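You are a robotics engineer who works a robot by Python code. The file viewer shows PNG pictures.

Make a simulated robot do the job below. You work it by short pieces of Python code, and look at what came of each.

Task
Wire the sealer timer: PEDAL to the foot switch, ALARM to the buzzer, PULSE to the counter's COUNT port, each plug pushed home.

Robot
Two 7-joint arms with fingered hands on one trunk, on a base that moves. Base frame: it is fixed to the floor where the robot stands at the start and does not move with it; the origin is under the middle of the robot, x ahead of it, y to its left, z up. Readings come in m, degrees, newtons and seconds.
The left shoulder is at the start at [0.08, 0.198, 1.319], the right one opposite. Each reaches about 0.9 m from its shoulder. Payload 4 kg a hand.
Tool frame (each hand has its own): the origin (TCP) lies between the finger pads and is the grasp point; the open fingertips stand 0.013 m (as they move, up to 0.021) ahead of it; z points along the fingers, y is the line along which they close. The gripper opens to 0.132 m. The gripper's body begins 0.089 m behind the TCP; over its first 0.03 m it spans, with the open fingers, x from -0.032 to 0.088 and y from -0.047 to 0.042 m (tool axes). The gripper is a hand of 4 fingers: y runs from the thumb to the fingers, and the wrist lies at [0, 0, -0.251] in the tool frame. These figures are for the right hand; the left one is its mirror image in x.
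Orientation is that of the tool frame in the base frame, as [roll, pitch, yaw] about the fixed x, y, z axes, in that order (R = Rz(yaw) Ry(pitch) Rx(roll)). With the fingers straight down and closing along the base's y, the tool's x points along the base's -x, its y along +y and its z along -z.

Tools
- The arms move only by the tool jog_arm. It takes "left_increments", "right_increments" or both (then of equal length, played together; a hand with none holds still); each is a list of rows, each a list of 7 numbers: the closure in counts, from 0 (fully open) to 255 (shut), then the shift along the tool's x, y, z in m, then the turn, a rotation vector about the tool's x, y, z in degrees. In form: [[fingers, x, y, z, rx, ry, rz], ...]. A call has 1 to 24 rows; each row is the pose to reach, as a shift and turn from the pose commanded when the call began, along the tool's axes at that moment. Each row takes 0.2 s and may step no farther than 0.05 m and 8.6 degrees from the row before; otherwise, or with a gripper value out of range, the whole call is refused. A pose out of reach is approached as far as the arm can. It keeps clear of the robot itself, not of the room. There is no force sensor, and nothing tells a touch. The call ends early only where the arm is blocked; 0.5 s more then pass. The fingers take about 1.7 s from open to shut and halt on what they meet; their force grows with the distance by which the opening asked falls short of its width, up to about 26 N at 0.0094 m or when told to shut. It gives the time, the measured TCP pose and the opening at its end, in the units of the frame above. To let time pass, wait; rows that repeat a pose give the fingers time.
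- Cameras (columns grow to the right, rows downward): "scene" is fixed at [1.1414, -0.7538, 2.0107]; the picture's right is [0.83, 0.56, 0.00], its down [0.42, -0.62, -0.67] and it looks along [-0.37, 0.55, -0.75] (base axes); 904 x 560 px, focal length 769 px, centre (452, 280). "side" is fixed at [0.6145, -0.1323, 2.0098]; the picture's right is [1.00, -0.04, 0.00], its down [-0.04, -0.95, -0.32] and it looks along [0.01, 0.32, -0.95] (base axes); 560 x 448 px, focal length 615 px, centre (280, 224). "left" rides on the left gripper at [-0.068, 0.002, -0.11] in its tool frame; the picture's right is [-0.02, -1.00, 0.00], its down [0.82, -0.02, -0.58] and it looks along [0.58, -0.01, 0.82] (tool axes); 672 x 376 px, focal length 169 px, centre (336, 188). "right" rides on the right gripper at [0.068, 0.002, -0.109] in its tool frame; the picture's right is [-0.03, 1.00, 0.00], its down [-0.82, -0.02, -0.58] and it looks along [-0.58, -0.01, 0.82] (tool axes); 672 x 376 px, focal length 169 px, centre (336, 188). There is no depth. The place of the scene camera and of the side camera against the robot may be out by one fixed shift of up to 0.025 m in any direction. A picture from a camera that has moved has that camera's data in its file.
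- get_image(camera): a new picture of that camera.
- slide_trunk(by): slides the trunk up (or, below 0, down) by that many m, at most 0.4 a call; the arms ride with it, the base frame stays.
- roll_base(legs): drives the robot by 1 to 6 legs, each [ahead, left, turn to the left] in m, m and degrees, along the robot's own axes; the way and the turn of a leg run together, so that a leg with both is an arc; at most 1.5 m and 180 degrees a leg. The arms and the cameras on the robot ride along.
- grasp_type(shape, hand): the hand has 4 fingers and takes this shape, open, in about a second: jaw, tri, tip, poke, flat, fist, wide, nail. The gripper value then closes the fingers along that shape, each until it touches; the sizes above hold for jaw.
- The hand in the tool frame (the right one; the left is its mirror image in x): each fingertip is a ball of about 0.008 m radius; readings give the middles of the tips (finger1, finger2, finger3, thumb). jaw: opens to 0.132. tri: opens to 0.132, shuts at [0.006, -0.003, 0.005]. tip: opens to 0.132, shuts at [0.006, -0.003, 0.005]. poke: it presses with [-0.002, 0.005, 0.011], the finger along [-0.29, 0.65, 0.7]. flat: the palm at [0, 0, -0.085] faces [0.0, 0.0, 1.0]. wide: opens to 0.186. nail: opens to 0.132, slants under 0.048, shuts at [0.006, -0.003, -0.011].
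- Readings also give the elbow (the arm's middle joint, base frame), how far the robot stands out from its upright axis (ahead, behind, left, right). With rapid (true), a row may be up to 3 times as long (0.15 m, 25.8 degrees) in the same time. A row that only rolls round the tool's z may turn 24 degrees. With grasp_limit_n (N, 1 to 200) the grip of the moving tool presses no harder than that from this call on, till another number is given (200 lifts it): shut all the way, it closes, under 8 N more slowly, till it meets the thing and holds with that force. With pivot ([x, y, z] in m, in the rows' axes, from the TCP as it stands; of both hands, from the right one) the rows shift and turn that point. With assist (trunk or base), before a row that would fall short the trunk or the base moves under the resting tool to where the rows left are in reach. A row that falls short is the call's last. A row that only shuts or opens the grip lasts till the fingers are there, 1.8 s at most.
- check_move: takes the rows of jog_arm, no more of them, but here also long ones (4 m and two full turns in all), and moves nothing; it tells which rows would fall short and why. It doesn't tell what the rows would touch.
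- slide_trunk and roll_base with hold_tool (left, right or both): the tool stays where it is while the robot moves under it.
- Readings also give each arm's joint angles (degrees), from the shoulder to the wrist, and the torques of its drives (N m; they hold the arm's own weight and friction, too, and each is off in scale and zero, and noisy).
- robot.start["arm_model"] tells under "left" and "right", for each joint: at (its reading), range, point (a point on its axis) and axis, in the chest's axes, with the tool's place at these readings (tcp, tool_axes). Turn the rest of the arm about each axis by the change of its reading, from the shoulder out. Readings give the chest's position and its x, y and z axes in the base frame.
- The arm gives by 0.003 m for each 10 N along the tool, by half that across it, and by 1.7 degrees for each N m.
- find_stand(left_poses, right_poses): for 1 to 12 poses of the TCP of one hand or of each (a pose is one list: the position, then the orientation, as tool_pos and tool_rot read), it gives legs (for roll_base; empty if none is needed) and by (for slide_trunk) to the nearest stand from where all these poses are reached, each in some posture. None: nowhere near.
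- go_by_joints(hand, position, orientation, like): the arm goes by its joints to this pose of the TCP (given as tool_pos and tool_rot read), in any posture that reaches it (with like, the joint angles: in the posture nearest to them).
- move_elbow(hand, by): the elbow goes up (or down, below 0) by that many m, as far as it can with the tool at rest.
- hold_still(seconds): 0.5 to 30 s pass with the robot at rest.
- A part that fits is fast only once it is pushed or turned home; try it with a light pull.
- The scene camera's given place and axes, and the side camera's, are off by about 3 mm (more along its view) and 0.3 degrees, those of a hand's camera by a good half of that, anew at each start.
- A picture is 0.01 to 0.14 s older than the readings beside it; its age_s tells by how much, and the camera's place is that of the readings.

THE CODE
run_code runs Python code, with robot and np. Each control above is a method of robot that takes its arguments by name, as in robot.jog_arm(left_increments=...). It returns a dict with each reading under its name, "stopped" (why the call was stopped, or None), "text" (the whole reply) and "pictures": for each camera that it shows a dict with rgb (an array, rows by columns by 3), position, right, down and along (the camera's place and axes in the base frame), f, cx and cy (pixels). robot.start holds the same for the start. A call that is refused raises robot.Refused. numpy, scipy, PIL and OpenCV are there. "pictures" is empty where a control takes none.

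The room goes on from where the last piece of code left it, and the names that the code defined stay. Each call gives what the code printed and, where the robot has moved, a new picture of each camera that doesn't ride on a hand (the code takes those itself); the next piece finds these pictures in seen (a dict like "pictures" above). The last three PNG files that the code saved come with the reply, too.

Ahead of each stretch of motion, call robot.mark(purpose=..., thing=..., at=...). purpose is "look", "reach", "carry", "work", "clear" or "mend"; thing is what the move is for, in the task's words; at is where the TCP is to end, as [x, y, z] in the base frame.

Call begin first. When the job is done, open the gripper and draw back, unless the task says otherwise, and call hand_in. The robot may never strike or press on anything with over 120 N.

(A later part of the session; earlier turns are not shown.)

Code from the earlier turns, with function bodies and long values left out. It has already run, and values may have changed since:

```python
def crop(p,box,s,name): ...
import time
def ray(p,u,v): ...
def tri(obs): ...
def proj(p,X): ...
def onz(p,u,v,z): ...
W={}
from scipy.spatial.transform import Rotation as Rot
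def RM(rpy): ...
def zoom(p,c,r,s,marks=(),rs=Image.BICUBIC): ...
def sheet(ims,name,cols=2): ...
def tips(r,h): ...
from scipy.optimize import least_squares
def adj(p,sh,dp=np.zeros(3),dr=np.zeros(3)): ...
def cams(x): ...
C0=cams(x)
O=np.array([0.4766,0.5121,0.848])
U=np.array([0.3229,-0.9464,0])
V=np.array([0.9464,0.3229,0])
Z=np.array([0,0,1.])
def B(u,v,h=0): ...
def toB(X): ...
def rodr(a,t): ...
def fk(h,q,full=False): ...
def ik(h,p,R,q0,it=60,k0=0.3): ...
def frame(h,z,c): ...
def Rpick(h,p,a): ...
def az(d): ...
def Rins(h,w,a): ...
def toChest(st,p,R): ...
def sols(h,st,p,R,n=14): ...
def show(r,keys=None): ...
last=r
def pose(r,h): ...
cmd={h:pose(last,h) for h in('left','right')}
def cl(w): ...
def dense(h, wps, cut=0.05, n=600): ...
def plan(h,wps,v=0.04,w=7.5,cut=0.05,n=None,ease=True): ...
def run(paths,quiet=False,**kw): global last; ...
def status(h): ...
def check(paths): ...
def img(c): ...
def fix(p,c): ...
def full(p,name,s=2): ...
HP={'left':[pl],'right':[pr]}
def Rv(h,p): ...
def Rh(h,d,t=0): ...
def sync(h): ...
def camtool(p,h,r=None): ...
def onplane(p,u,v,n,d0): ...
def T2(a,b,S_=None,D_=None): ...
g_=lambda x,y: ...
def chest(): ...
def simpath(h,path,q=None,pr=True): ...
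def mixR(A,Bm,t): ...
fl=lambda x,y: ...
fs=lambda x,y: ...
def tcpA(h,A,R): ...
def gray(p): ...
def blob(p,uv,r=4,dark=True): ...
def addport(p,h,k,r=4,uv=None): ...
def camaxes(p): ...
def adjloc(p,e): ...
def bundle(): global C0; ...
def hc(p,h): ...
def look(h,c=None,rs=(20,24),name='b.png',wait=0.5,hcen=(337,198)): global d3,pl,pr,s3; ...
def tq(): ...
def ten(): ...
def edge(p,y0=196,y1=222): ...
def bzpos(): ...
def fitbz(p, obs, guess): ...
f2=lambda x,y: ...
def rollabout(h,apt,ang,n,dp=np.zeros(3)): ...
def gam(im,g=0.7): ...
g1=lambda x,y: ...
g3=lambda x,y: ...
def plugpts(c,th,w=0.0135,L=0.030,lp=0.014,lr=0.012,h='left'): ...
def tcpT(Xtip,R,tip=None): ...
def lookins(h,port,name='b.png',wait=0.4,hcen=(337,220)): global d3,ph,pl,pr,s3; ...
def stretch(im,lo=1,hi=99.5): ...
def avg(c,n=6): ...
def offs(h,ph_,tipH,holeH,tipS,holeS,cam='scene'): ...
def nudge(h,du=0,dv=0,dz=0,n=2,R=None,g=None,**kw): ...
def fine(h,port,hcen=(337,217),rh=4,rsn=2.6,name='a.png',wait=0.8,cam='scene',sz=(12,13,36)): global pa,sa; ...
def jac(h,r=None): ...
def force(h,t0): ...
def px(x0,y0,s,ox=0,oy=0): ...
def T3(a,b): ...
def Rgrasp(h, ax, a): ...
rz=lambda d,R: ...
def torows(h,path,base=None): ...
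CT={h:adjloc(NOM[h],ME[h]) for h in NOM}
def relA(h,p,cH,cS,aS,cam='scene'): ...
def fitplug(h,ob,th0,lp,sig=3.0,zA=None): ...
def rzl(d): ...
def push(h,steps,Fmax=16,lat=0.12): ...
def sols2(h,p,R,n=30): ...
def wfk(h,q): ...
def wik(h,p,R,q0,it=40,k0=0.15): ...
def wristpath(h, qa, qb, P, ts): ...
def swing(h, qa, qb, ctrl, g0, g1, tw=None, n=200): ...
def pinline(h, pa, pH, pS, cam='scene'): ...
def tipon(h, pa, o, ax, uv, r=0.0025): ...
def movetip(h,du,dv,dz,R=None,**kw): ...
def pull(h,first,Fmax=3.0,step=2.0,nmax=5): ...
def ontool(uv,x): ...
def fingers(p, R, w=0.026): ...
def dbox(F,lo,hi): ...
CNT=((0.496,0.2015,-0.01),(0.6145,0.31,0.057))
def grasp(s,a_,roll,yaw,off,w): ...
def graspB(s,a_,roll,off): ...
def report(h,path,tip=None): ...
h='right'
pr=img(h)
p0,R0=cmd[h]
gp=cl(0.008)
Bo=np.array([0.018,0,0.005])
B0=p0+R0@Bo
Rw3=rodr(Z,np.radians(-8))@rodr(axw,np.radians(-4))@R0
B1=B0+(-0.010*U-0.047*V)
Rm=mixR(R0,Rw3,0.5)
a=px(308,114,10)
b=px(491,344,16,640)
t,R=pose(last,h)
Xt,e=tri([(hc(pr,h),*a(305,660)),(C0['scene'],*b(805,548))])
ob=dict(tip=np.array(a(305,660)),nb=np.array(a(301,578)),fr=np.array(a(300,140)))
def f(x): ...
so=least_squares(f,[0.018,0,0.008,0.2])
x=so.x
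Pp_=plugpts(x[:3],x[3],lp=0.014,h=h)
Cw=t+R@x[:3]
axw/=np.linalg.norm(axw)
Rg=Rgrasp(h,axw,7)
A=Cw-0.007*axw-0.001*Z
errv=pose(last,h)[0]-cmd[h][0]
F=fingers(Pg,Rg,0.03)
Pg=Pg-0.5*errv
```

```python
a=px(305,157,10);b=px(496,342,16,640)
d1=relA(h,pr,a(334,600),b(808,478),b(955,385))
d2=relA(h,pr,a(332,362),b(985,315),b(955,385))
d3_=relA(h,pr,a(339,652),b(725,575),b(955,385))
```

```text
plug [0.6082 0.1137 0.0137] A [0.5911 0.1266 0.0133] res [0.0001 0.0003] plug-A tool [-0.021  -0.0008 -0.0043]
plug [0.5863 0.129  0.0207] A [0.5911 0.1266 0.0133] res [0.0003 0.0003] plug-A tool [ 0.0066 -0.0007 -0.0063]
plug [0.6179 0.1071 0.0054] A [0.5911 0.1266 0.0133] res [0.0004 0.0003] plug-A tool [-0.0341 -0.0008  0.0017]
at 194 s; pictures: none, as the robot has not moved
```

```python
p0,R0=cmd[h];p1=p0+R0@np.array([-0.001,-0.0005,0.0008])
run({h:[(p1,R0,cl(0.022)),(p1,R0,255)]})
look(h,hcen=(337,195),wait=1.0)
TIP=np.array([-0.018-0.035,0,0.0075])
p0,R0=cmd[h];pa_=p0+0.03*Z
for azi in (8,16):
    Ri=Rh(h,azi,7);Pi=tcpT(W['count']+0.013*Z,Ri)
    path=plan(h,[(pa_,R0,255),(B(0.583,0.165,0.115),mixR(R0,Ri,0.4),255),(Pi+0.025*Z-0.012*V,mixR(R0,Ri,0.92),255),(Pi,Ri,255)],cut=0.04,w=7,v=0.035)
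    print(azi);report(h,path,TIP)
```

```text
right t 195.8 B [0.579  0.1358 0.0195] err mm(uvz) [1.  1.7 0.2] rot err [ 0.1  0.  -0.3] w 0.0002 q [0.7, -11.1, 70.3, 39.6, 45.8, -113.2, 72.4]
8
[0.578 0.134 0.037] [0.62  0.105 0.02 ] wrist [0.62 0.11 0.28] [   1  -12   73   40   47 -116   74] elb [ 0.61 -0.2   0.26]
[0.579 0.139 0.06 ] [0.618 0.11  0.039] wrist [0.63 0.09 0.3 ] [   2  -16   76   44   49 -115   75] elb [ 0.62 -0.21  0.26]
[0.58  0.146 0.074] [0.616 0.116 0.048] wrist [0.64 0.07 0.31] [   4  -20   77   50   50 -110   75] elb [ 0.62 -0.23  0.26]
[0.581 0.152 0.088] [0.614 0.123 0.057] wrist [0.65 0.06 0.31] [   5  -24   76   56   50 -105   74] elb [ 0.62 -0.24  0.25]
[0.582 0.158 0.101] [0.611 0.13  0.066] wrist [0.65 0.04 0.31] [  7 -27  75  62  50 -99  73] elb [ 0.62 -0.26  0.24]
[0.583 0.165 0.114] [0.609 0.139 0.075] wrist [0.66 0.02 0.31] [  8 -30  73  67  49 -92  73] elb [ 0.62 -0.27  0.23]
[0.583 0.175 0.12 ] [0.605 0.151 0.078] wrist [0.66 0.01 0.3 ] [  8 -31  70  71  48 -84  71] elb [ 0.62 -0.28  0.22]
[0.584 0.186 0.125] [0.602 0.165 0.08 ] wrist [0.66 0.   0.28] [  8 -32  66  75  47 -75  69] elb [ 0.62 -0.29  0.22]
[0.584 0.196 0.131] [0.598 0.179 0.082] wrist [ 0.66 -0.    0.26] [  8 -32  63  77  46 -66  68] elb [ 0.62 -0.3   0.21]
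[0.584 0.207 0.136] [0.595 0.193 0.086] wrist [ 0.65 -0.01  0.25] [  7 -32  59  78  44 -56  66] elb [ 0.62 -0.31  0.2 ]
[0.584 0.218 0.141] [0.592 0.208 0.089] wrist [ 0.64 -0.01  0.23] [  6 -31  55  79  43 -46  65] elb [ 0.61 -0.31  0.19]
[0.585 0.228 0.146] [0.589 0.223 0.093] wrist [ 0.63 -0.01  0.21] [  4 -30  51  79  41 -35  63] elb [ 0.61 -0.32  0.19]
[0.585 0.24  0.133] [0.586 0.239 0.079] wrist [ 0.62 -0.    0.17] [  2 -25  44  77  42 -21  57] elb [ 0.61 -0.31  0.18]
[0.585 0.244 0.124] [0.585 0.245 0.07 ] wrist [ 0.62 -0.    0.15] [  2 -23  40  76  45 -16  53] elb [ 0.61 -0.31  0.17]
16
[0.578 0.134 0.036] [0.62  0.105 0.019] wrist [0.62 0.11 0.28] [   1  -12   73   40   47 -116   74] elb [ 0.61 -0.2   0.26]
[0.579 0.139 0.06 ] [0.618 0.11  0.039] wrist [0.63 0.09 0.3 ] [   2  -15   76   44   50 -115   75] elb [ 0.62 -0.21  0.26]
[0.58  0.146 0.074] [0.617 0.117 0.048] wrist [0.64 0.08 0.31] [   4  -20   77   49   51 -111   74] elb [ 0.62 -0.22  0.26]
[0.581 0.152 0.087] [0.614 0.124 0.057] wrist [0.65 0.06 0.31] [   6  -23   76   55   52 -106   73] elb [ 0.62 -0.24  0.25]
[0.582 0.158 0.101] [0.612 0.131 0.066] wrist [0.66 0.05 0.31] [   8  -26   75   60   53 -101   72] elb [ 0.62 -0.25  0.24]
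[0.583 0.165 0.113] [0.609 0.14  0.074] wrist [0.67 0.03 0.31] [  9 -28  74  65  54 -95  70] elb [ 0.62 -0.27  0.24]
[0.583 0.175 0.12 ] [0.606 0.152 0.077] wrist [0.67 0.02 0.3 ] [ 10 -30  71  68  54 -88  68] elb [ 0.62 -0.28  0.23]
[0.584 0.186 0.125] [0.603 0.165 0.08 ] wrist [0.68 0.01 0.28] [ 11 -30  67  71  54 -80  65] elb [ 0.62 -0.28  0.22]
[0.584 0.196 0.131] [0.599 0.179 0.082] wrist [0.68 0.01 0.27] [ 11 -30  64  73  55 -71  62] elb [ 0.62 -0.29  0.21]
[0.584 0.207 0.136] [0.596 0.194 0.086] wrist [0.67 0.   0.25] [ 11 -30  60  75  56 -62  59] elb [ 0.62 -0.3   0.2 ]
[0.584 0.217 0.141] [0.592 0.208 0.089] wrist [ 0.67 -0.    0.23] [ 10 -29  56  76  57 -53  55] elb [ 0.62 -0.3   0.2 ]
[0.585 0.228 0.146] [0.589 0.223 0.093] wrist [ 0.66 -0.    0.21] [  9 -27  52  76  60 -44  50] elb [ 0.62 -0.3   0.19]
[0.585 0.24  0.133] [0.586 0.239 0.079] wrist [0.66 0.   0.17] [  8 -23  43  75  67 -33  38] elb [ 0.62 -0.3   0.18]
[0.585 0.244 0.124] [0.585 0.245 0.07 ] wrist [0.65 0.   0.15] [  7 -20  38  75  72 -29  32] elb [ 0.62 -0.3   0.17]
at 197 s; pictures: scene, side, b.png
```

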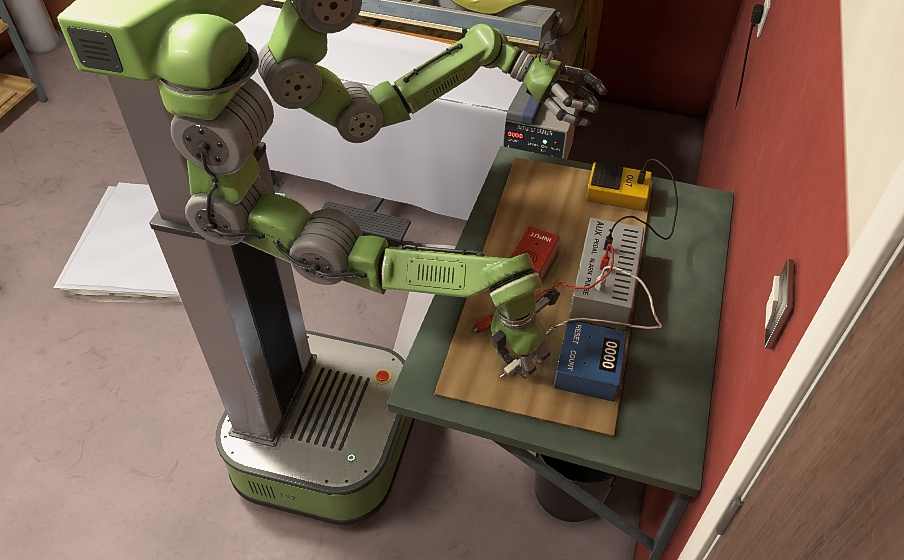

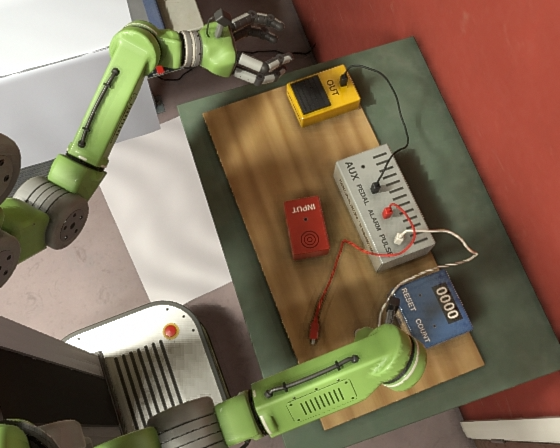

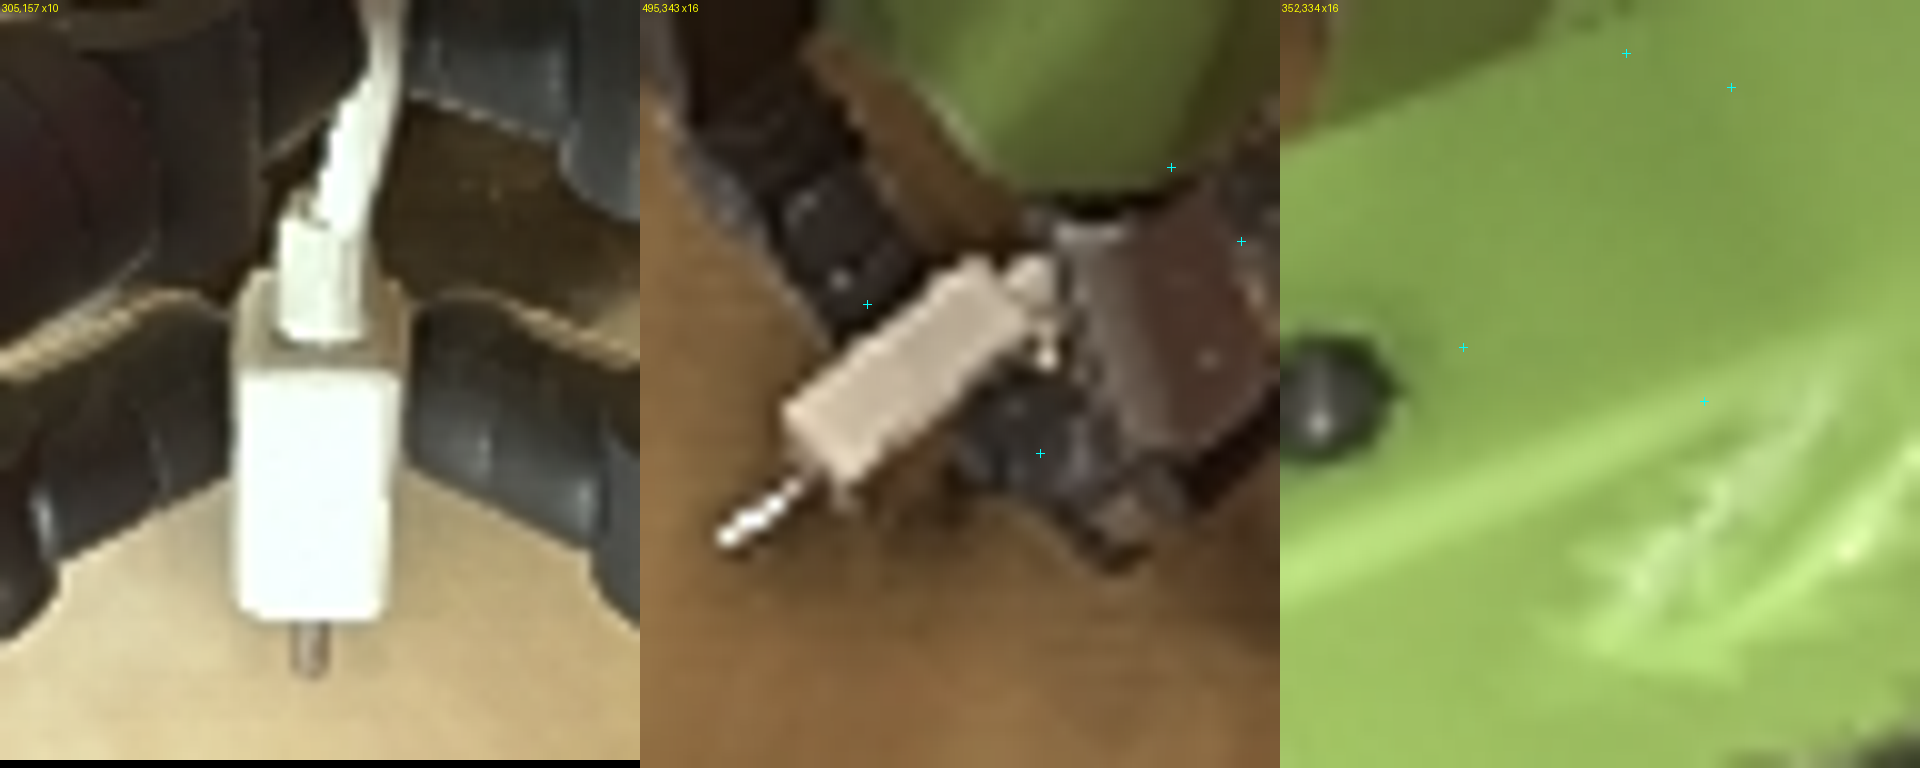

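```python
a=px(305,157,10);b=px(495,343,16,640);t,R=pose(last,h)
Xt,e=tri([(hc(pr,h),*a(310,672)),(C0['scene'],*b(722,543))]);Xf,_=tri([(hc(pr,h),*a(312,618)),(C0['scene'],*b(812,445))]);Xr,_=tri([(hc(pr,h),*a(319,374)),(C0['scene'],*b(1000,290))])
print(np.round(R.T@(Xt-t),4),e,np.round(R.T@(Xf-t),4),np.round(R.T@(Xr-t),4),last['right_fingertips'])
d=R.T@(Xf-Xr);print('pitch',np.degrees(np.arctan2(d[2],-d[0])),'yaw',np.degrees(np.arctan2(d[1],-d[0])))
tipf,pit=fitplug(h,dict(rt=np.array(a(325,208)),nb=np.array(a(312,620)),tip=np.array(a(310,672)),fr=np.array(a(320,270))),6,0.014,zA=0.004)
TIP=R.T@(Xt-t)
Ri=Rh(h,9,6);Pi=tcpT(W['count']+0.013*Z,Ri)
path=plan(h,[(pa_,R0,255),(B(0.583,0.165,0.115),mixR(R0,Ri,0.4),255),(Pi+0.025*Z-0.012*V,mixR(R0,Ri,0.92),255),(Pi,Ri,255)],cut=0.04,w=7,v=0.035)
c=robot.check_move(right_increments=torows(h,path));print(c['text'][:100])
if 'every row' in c['text']:
    robot.mark(purpose='carry',thing='white plug to COUNT',at=list(map(float,Pi)))
    run({h:path})
    if last['stopped']: sync(h)
    lookins(h,'count',wait=0.8,hcen=(337,220))
```

```text
[-0.0507 -0.0034  0.0034] [0.0008569655143368849, 0.0008569655143372012] [-0.0371 -0.0027 -0.0028] [-0.0092 -0.0014 -0.0045] [[0.0176, 0.0082, 0.006], [-0.0176, 0.0123, 0.0043], [-0.0181, -0.0156, 0.0052], [0.0187, -0.0043, 0.006]]
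pitch 3.4007089686856697 yaw -2.6636442045916184
centre [-0.0249 -0.0015  0.0043] pitch 3.3 tip [-0.0539 -0.0015  0.006 ] [-2.9  0.2  2.  -0.   3.  -0.2 -1.3 -0.  -0.9 -0.1]
every row is in reach
right fingertips at the last pose, as now bent (base frame): [[0.91, 0.035, 0.
right t 203.0 B [0.5866 0.2483 0.1215] err mm(uvz) [-1.1  0.8  0.5] rot err [0.3 0.2 0.1] w 0.0002 q [2.8, -22.1, 40.7, 73.7, 59.0, -16.3, 38.9]
tip-port mm [-1.2  0.9 13.5]
at 203 s; pictures: scene, side, b.png
```

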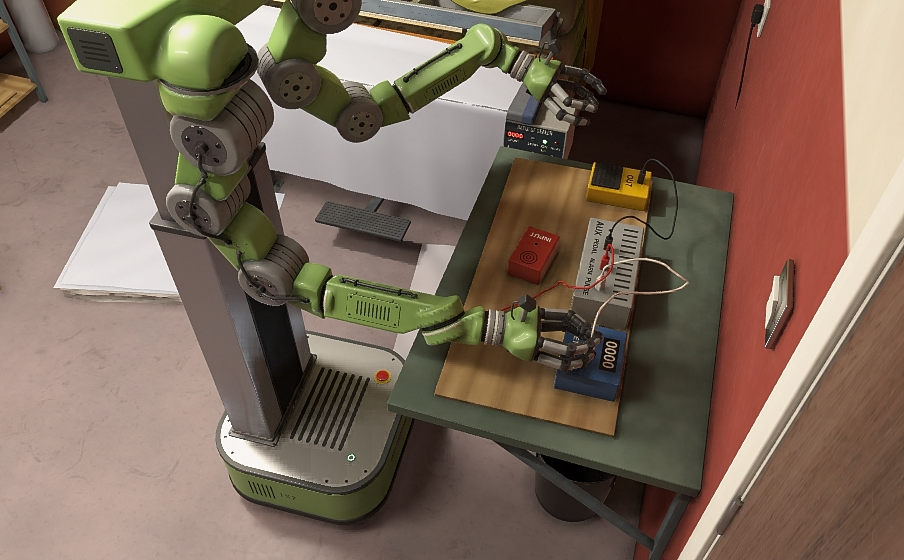

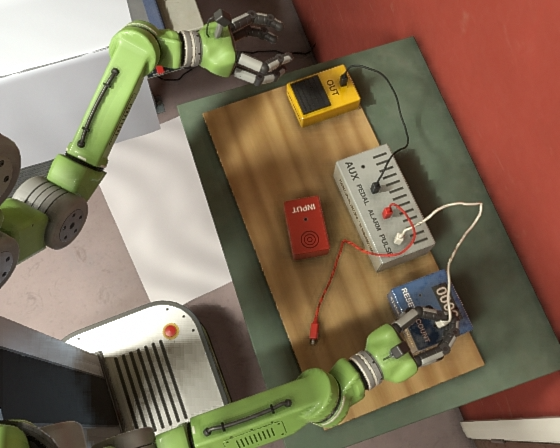

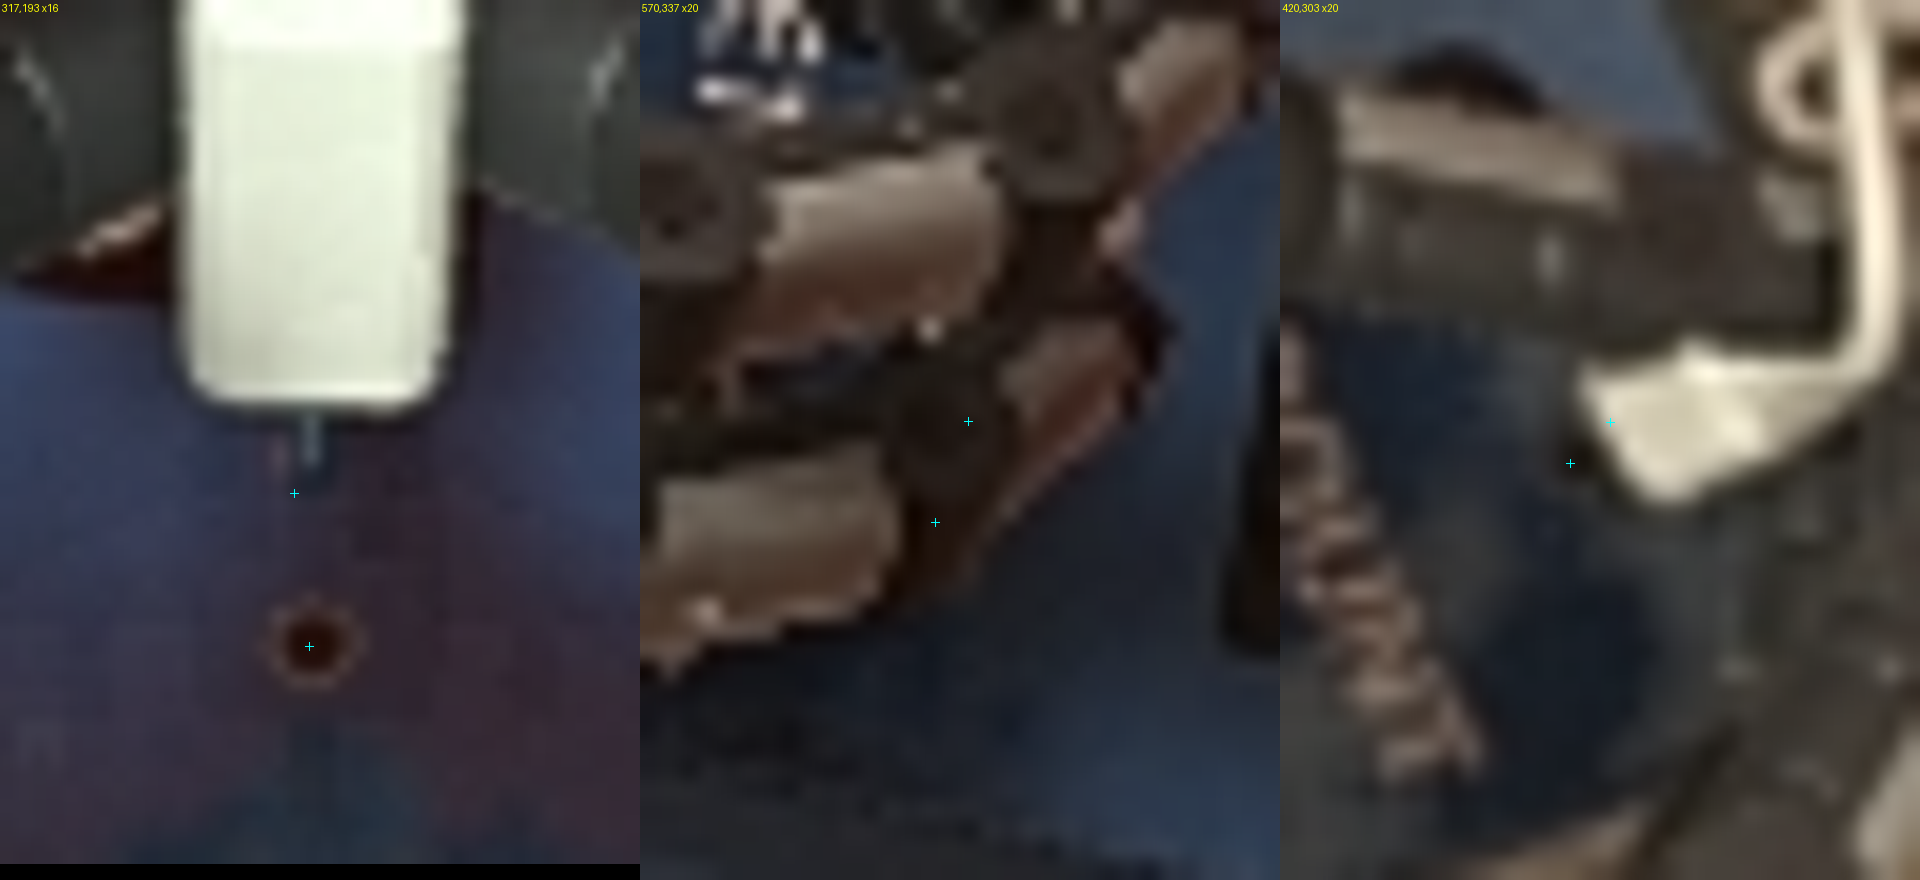

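```python
pa=img(h);da=img('side')
sheet([stretch(zoom(pa,(337,210),(18,42),11),1),stretch(zoom(da,(440,323),(13,13),36,[proj(C0['side'],W['count'])]),1)],'a.png',2)
sheet([stretch(zoom(pa,(336,229),(12,14),30),1,80)],'b.png',1)
print(last['right_fingertips'])
```

```text
[[0.018, 0.006, 0.0047], [-0.018, 0.0099, 0.0037], [-0.0179, -0.013, 0.005], [0.0181, 0.0001, 0.0047]]
at 203 s; pictures: a.png, b.png
```

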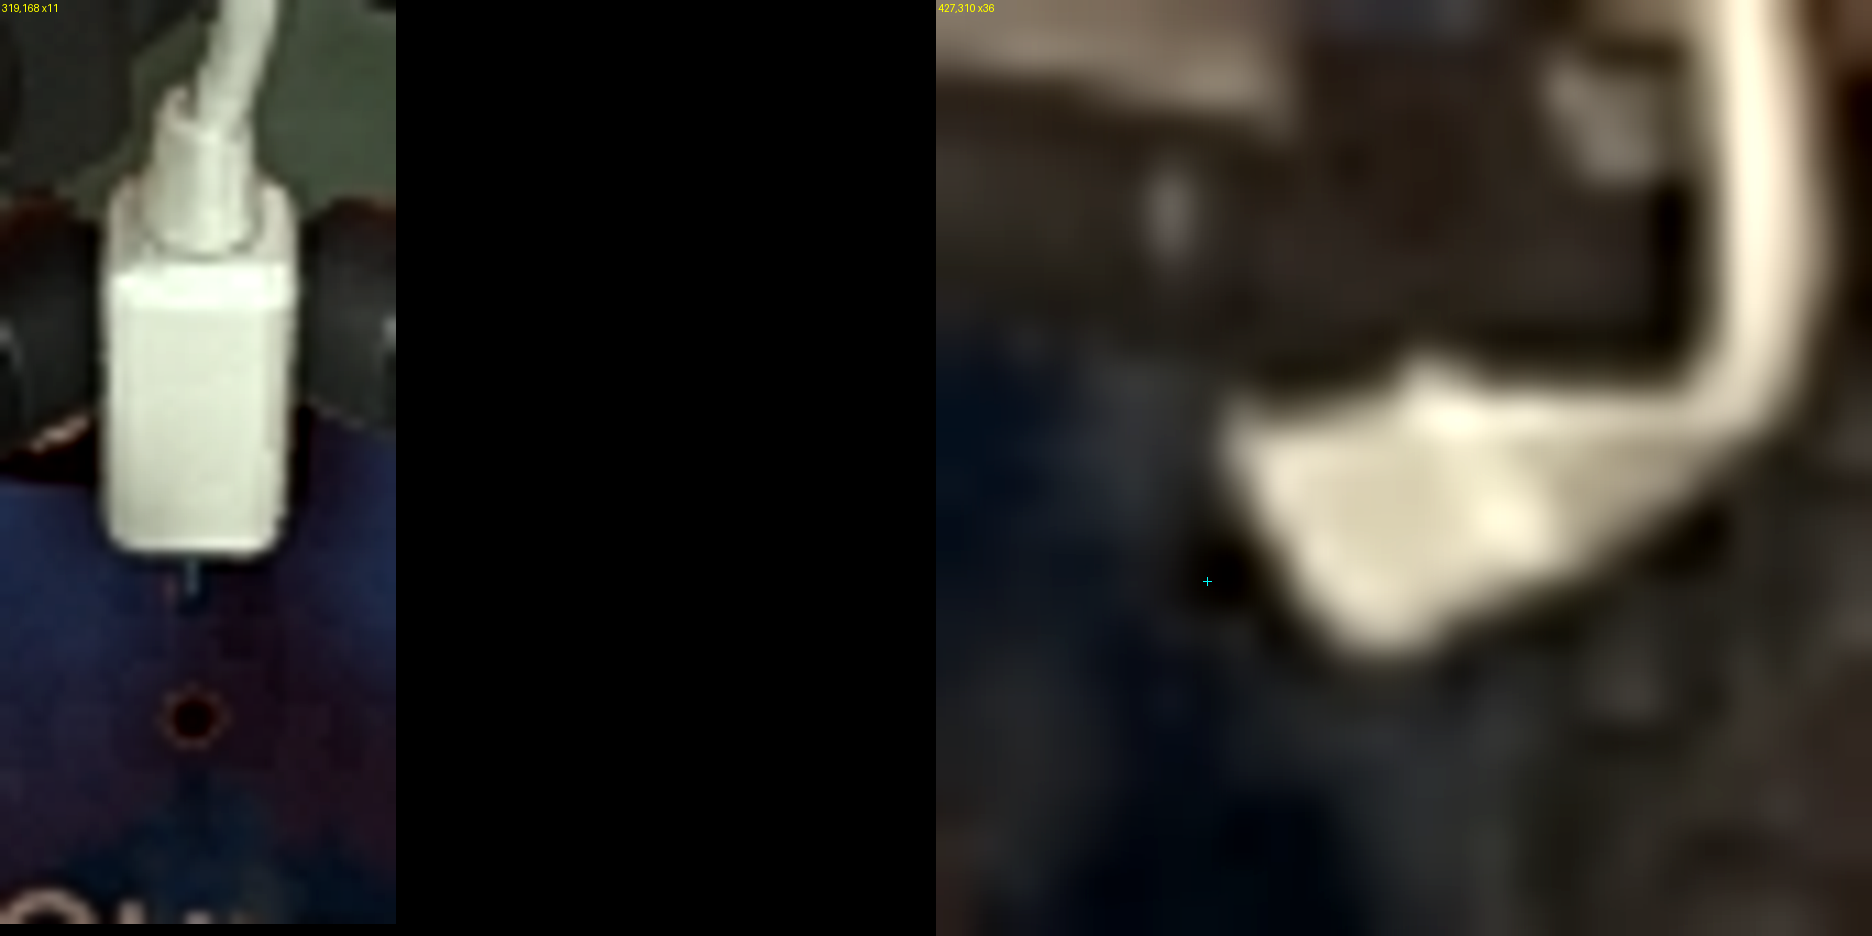

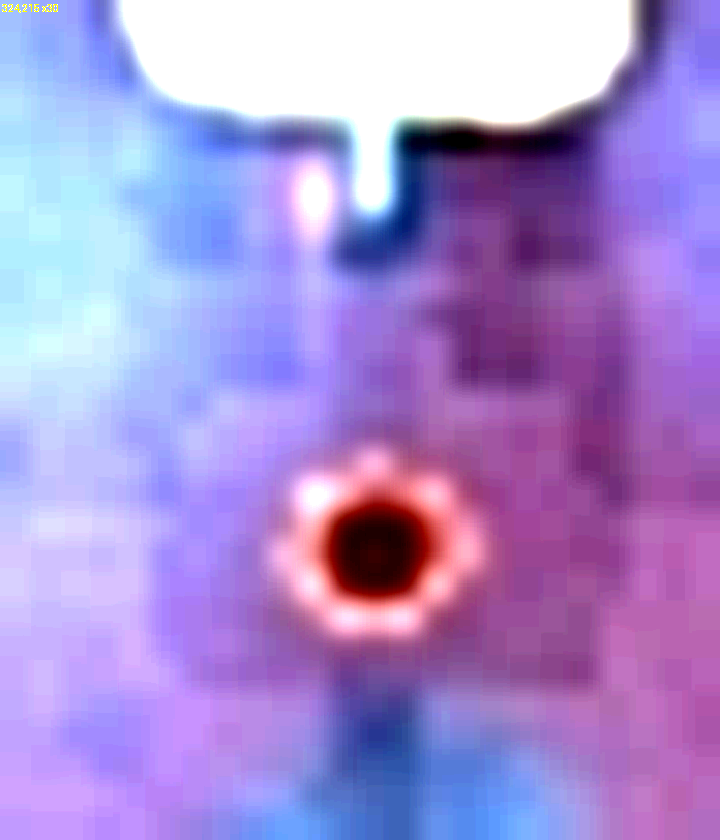

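```python
def mirror(h,pa,tipH,refH,holeH,zp):
    q=hc(pa,h);o,d=ray(q,*tipH);o2,d2=ray(q,*refH);M=np.array([1,1,-1.]);o2=o2*M+np.array([0,0,2*zp]);d2=d2*M
    s=np.linalg.lstsq(np.array([d,-d2]).T,o2-o,rcond=None)[0];X=o+s[0]*d;H=onz(q,*holeH,zp)
    print('ball-hole uvz mm',np.round((toB(X)-toB(H))*1e3,2),'hole',np.round(toB(H),4));return X,H
a=px(324,215,30)
X,H=mirror(h,pa,a(360,216),a(376,732),a(377,548),W['count'][2])
a=px(319,168,11);b=px(427,310,36,936);t,R=pose(last,h)
Xn,e1=tri([(hc(pa,h),*a(195,548)),(C0['side'],*b(1298,535))]);Xr,e2=tri([(hc(pa,h),*a(203,290)),(C0['side'],*b(1478,472))])
Hs,e3=tri([(hc(pa,h),336.57,233.27),(C0['side'],*b(1215,578))])
d=Xn-Xr;print(np.round(toB(Xn),4),np.round(toB(Xr),4),np.round(toB(Hs),4),np.round([e1[0],e2[0],e3[0]],4),np.linalg.norm(d));d/=np.linalg.norm(d);print(np.round([d@U,d@V,d[2]],3),np.round(R.T@d,3))
print('ball in tool',np.round(R.T@(X-t),4))
```

```text
ball-hole uvz mm [-0.52  2.25 14.6 ] hole [0.5849 0.2453 0.0572]
[0.5859 0.2422 0.0851] [0.5874 0.2433 0.112 ] [0.5846 0.2459 0.0562] [0.0003 0.0001 0.0001] 0.026959788261417355
[-0.054 -0.044 -0.998] [-0.996 -0.059  0.066]
ball in tool [-0.0495 -0.0022  0.0047]
at 203 s; pictures: none, as the robot has not moved
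```

```python
TIP=np.array([-0.0515,-0.0022,0.0048])
rv=np.cross(d,-Z)*0.9;Ri=Rot.from_rotvec(rv).as_matrix()@cmd[h][1]
path=movetip(h,0.6,-2.1,-10,Ri,n=3)
robot.mark(purpose='carry',thing='white plug to COUNT',at=list(map(float,path[-1][0])))
run({h:path})
def fine2(h,port,hcen,wait=0.8):
    global pa,da
    time.sleep(wait);pa=img(h);da=img('side');HP[h].append(pa)
    sheet([stretch(zoom(pa,hcen,(12,14),32,[proj(hc(pa,h),W[port])]),1,75),stretch(zoom(da,proj(C0['side'],W[port]+0.02*Z),(12,14),32,[proj(C0['side'],W[port])]),1)],'a.png',2)
fine2(h,'count',(336,224))
```

```text
right t 204.2 B [0.5863 0.2457 0.1116] err mm(uvz) [0.6 2.4 0.6] rot err [ 0.3  0.2 -0.1] w 0.0002 q [2.3, -17.4, 29.7, 79.1, 66.8, -13.9, 26.8]
at 204 s; pictures: scene, side, a.png
```

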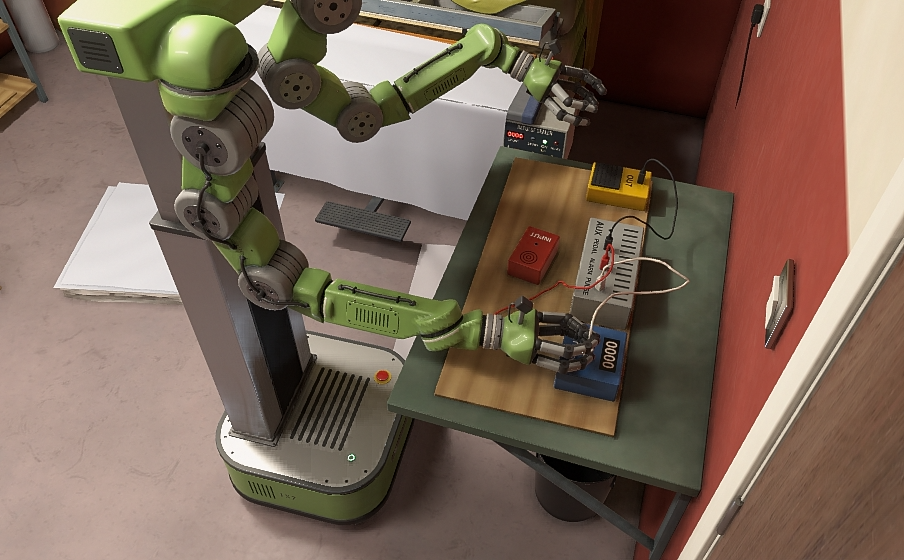

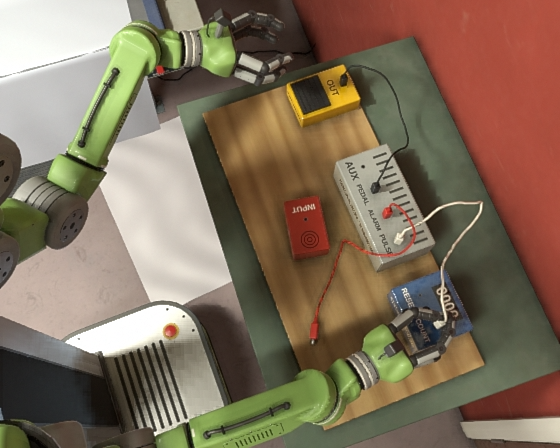

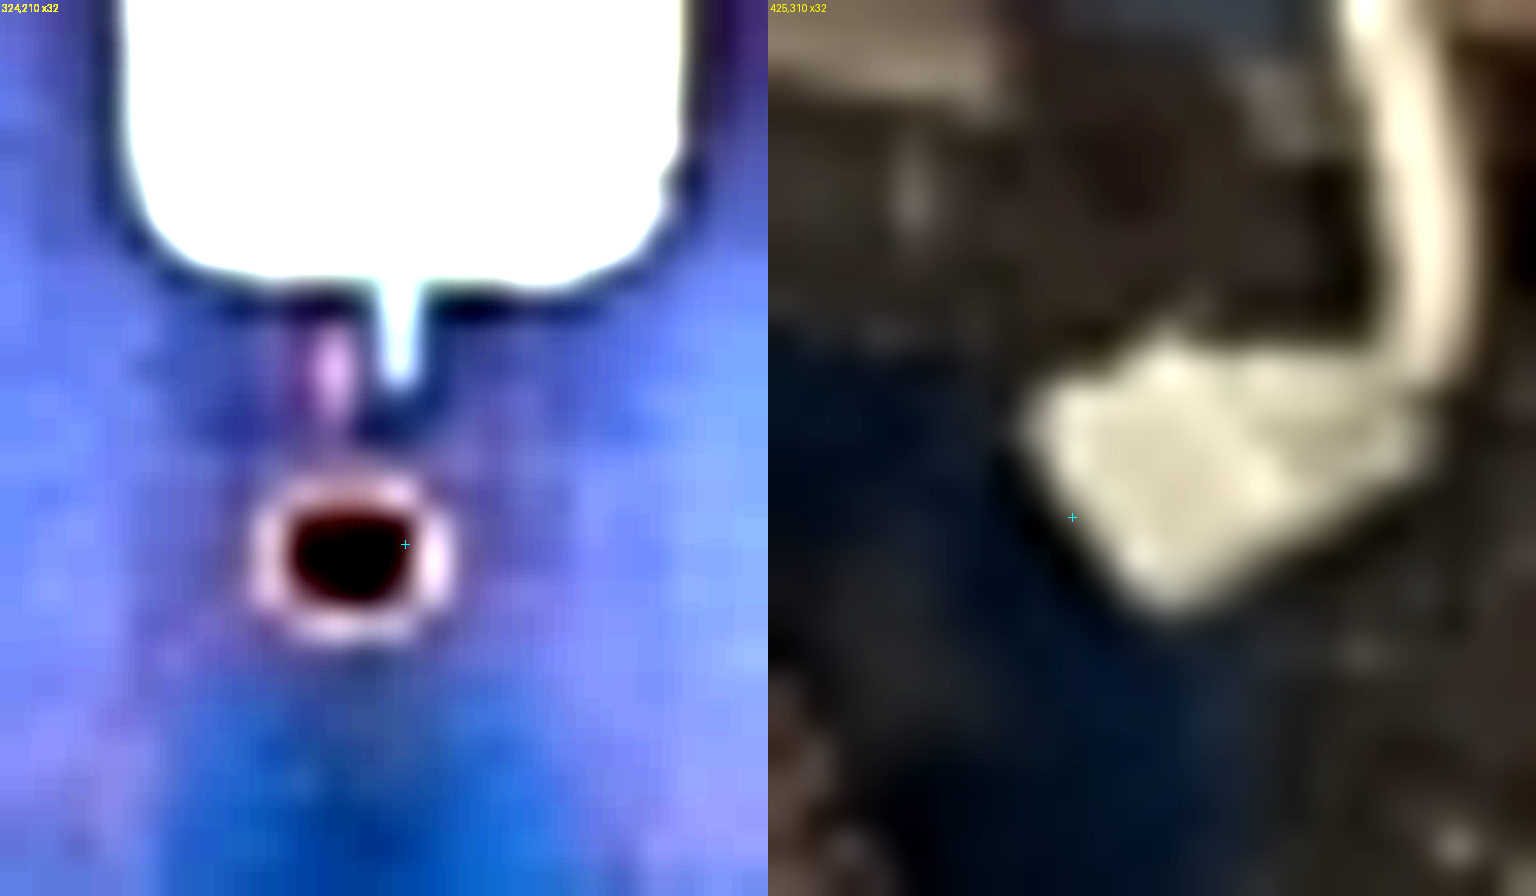

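```python
a=px(324,210,32);b=px(425,310,32,768)
Xn2,e1=tri([(hc(pa,h),336.7,218.0),(C0['side'],*b(1090,512))]);Hs2,e3=tri([(hc(pa,h),*a(352,558)),(C0['side'],*px(427,310,36,936)(1215,578))])
dd=Xn2+0.0062*az(9)-Hs2;print(np.round((toB(O+dd))*1e3,2),e1[0],e3[0])
q=hc(pa,h);Hh=onz(q,*a(352,558),W['count'][2]);Bb=onz(q,336.0,222.2,W['count'][2]+0.0055);print(np.round((toB(Bb)-toB(Hh))*1e3,2))
```

```text
[ 0.55  0.83 20.17] 0.0004440244156463022 0.0007626196988071974
[0.49 1.91 5.5 ]
at 204 s; pictures: none, as the robot has not moved
```

```python
robot.mark(purpose='work',thing='white plug into COUNT',at=list(map(float,cmd[h][0]-0.018*Z)))
T0=np.array(last['right_joint torques'])
p0,R0=cmd[h];d_=1e-3*(-0.7*U-1.6*V)
run({h:[(p0+d_-1e-3*z*Z,R0,255) for z in (0.5,2.5,5,7.5)]})
print(force(h,T0));fine2(h,'count',(336,222),0.4)
```

```text
right t 205.2 B [0.5835 0.2437 0.1059] err mm(uvz) [-1.5  2.   2.4] rot err [ 0.2  0.3 -0.1] w 0.0002 q [1.9, -16.4, 27.0, 80.3, 68.8, -13.2, 24.3]
[-1.4 -0.7 -0. ]
at 205 s; pictures: scene, side, a.png
```

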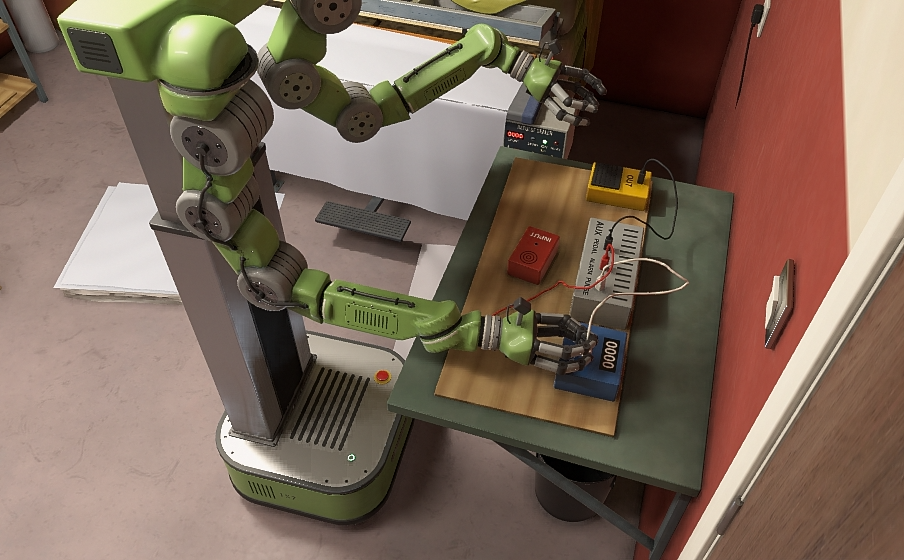

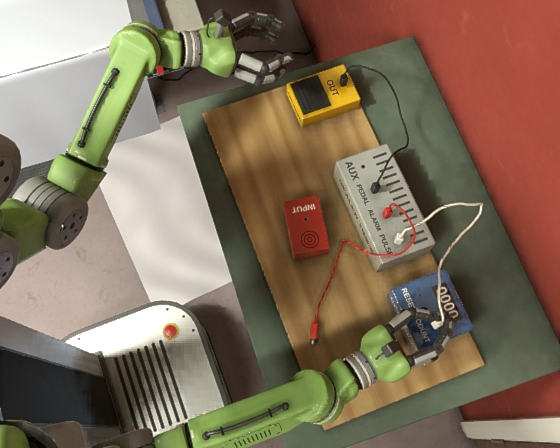

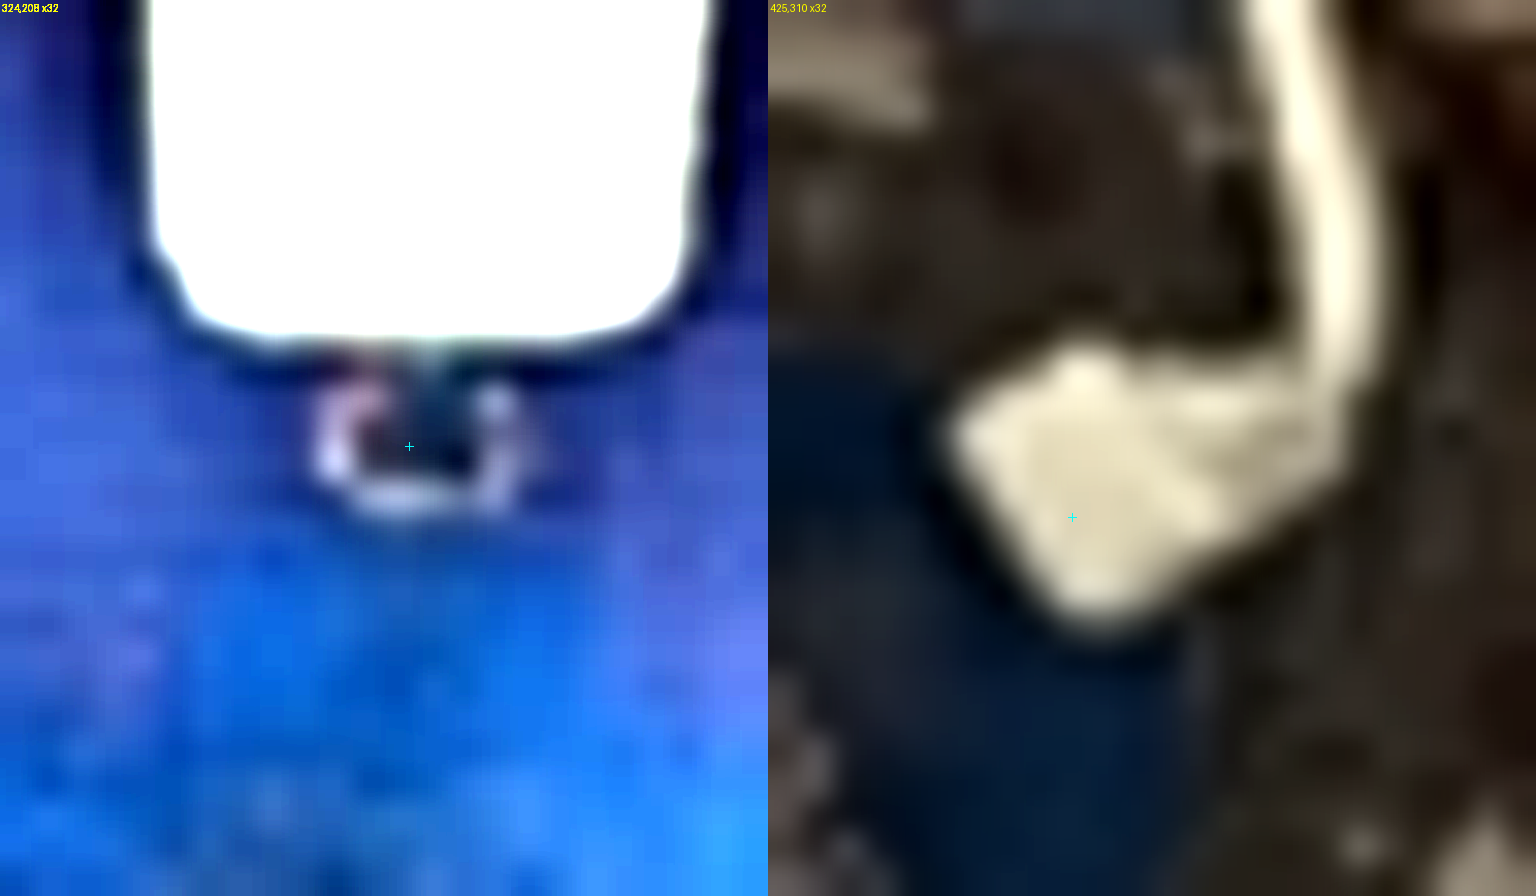

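```python
T0=0.5*(T0+np.array(last['right_joint torques']))
nudge(h,0.8,0,-9,n=3,quiet=True);print(np.round(toB(pose(last,h)[0]),4),force(h,T0))
push(h,[6,5,5,4],Fmax=20)
time.sleep(0.5);pa=img(h);HP[h].append(pa)
sheet([stretch(zoom(q,(336,222),(20,24),14,[proj(hc(q,h),W['count'])]),1,90) for q in HP[h][-2:]],'a.png',2)
```

```text
[0.5838 0.2436 0.0987] [ 1.   1.6 -7.8]
cmd h 0.0885 meas [0.5844 0.2438 0.0943] F [ 0.3 -1.2 -8.4]
cmd h 0.0835 meas [0.5858 0.2431 0.0934] F [  0.1   1.3 -15.6]
cmd h 0.0785 meas [0.5858 0.2431 0.0929] F [ -0.3   4.4 -24.2]
at 209 s; pictures: scene, side, a.png
```

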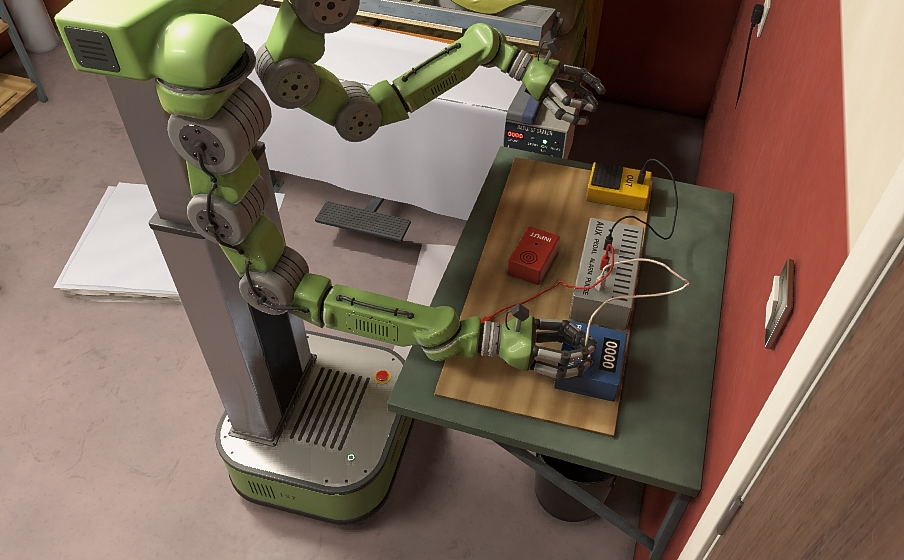

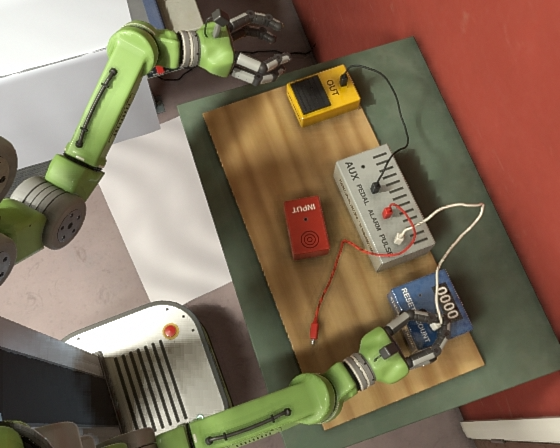

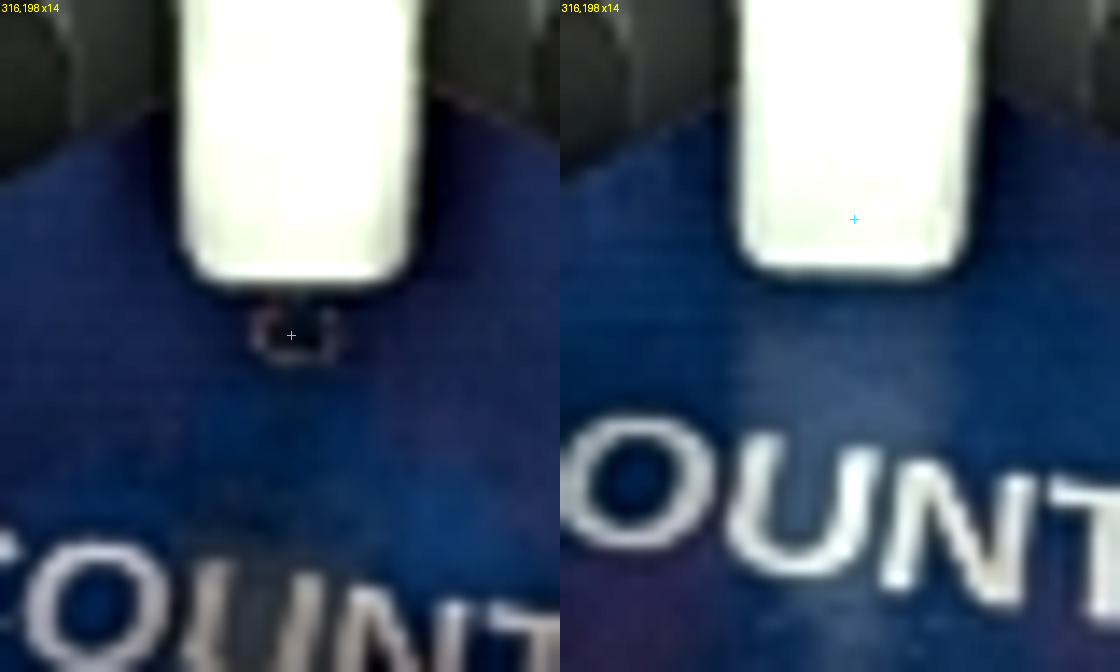

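```python
robot.mark(purpose='work',thing='white plug in COUNT (light pull)',at=list(map(float,pose(last,h)[0])))
pull(h,12.5,Fmax=3.0,nmax=4)
time.sleep(1.0);pa=img(h);HP[h].append(pa)
sheet([stretch(zoom(q,(336,222),(20,24),14,[proj(hc(q,h),W['count'])]),1,90) for q in HP[h][-2:]],'a.png',2)
```

```text
cmd h 0.091 meas [0.5858 0.2436 0.0939] F [-0.1  3.  -6.3] chest z 1.3227
cmd h 0.095 meas [0.5852 0.242  0.0938] F [-0.8 -2.5  3.8] chest z 1.3234
at 211 s; pictures: scene, side, a.png
```

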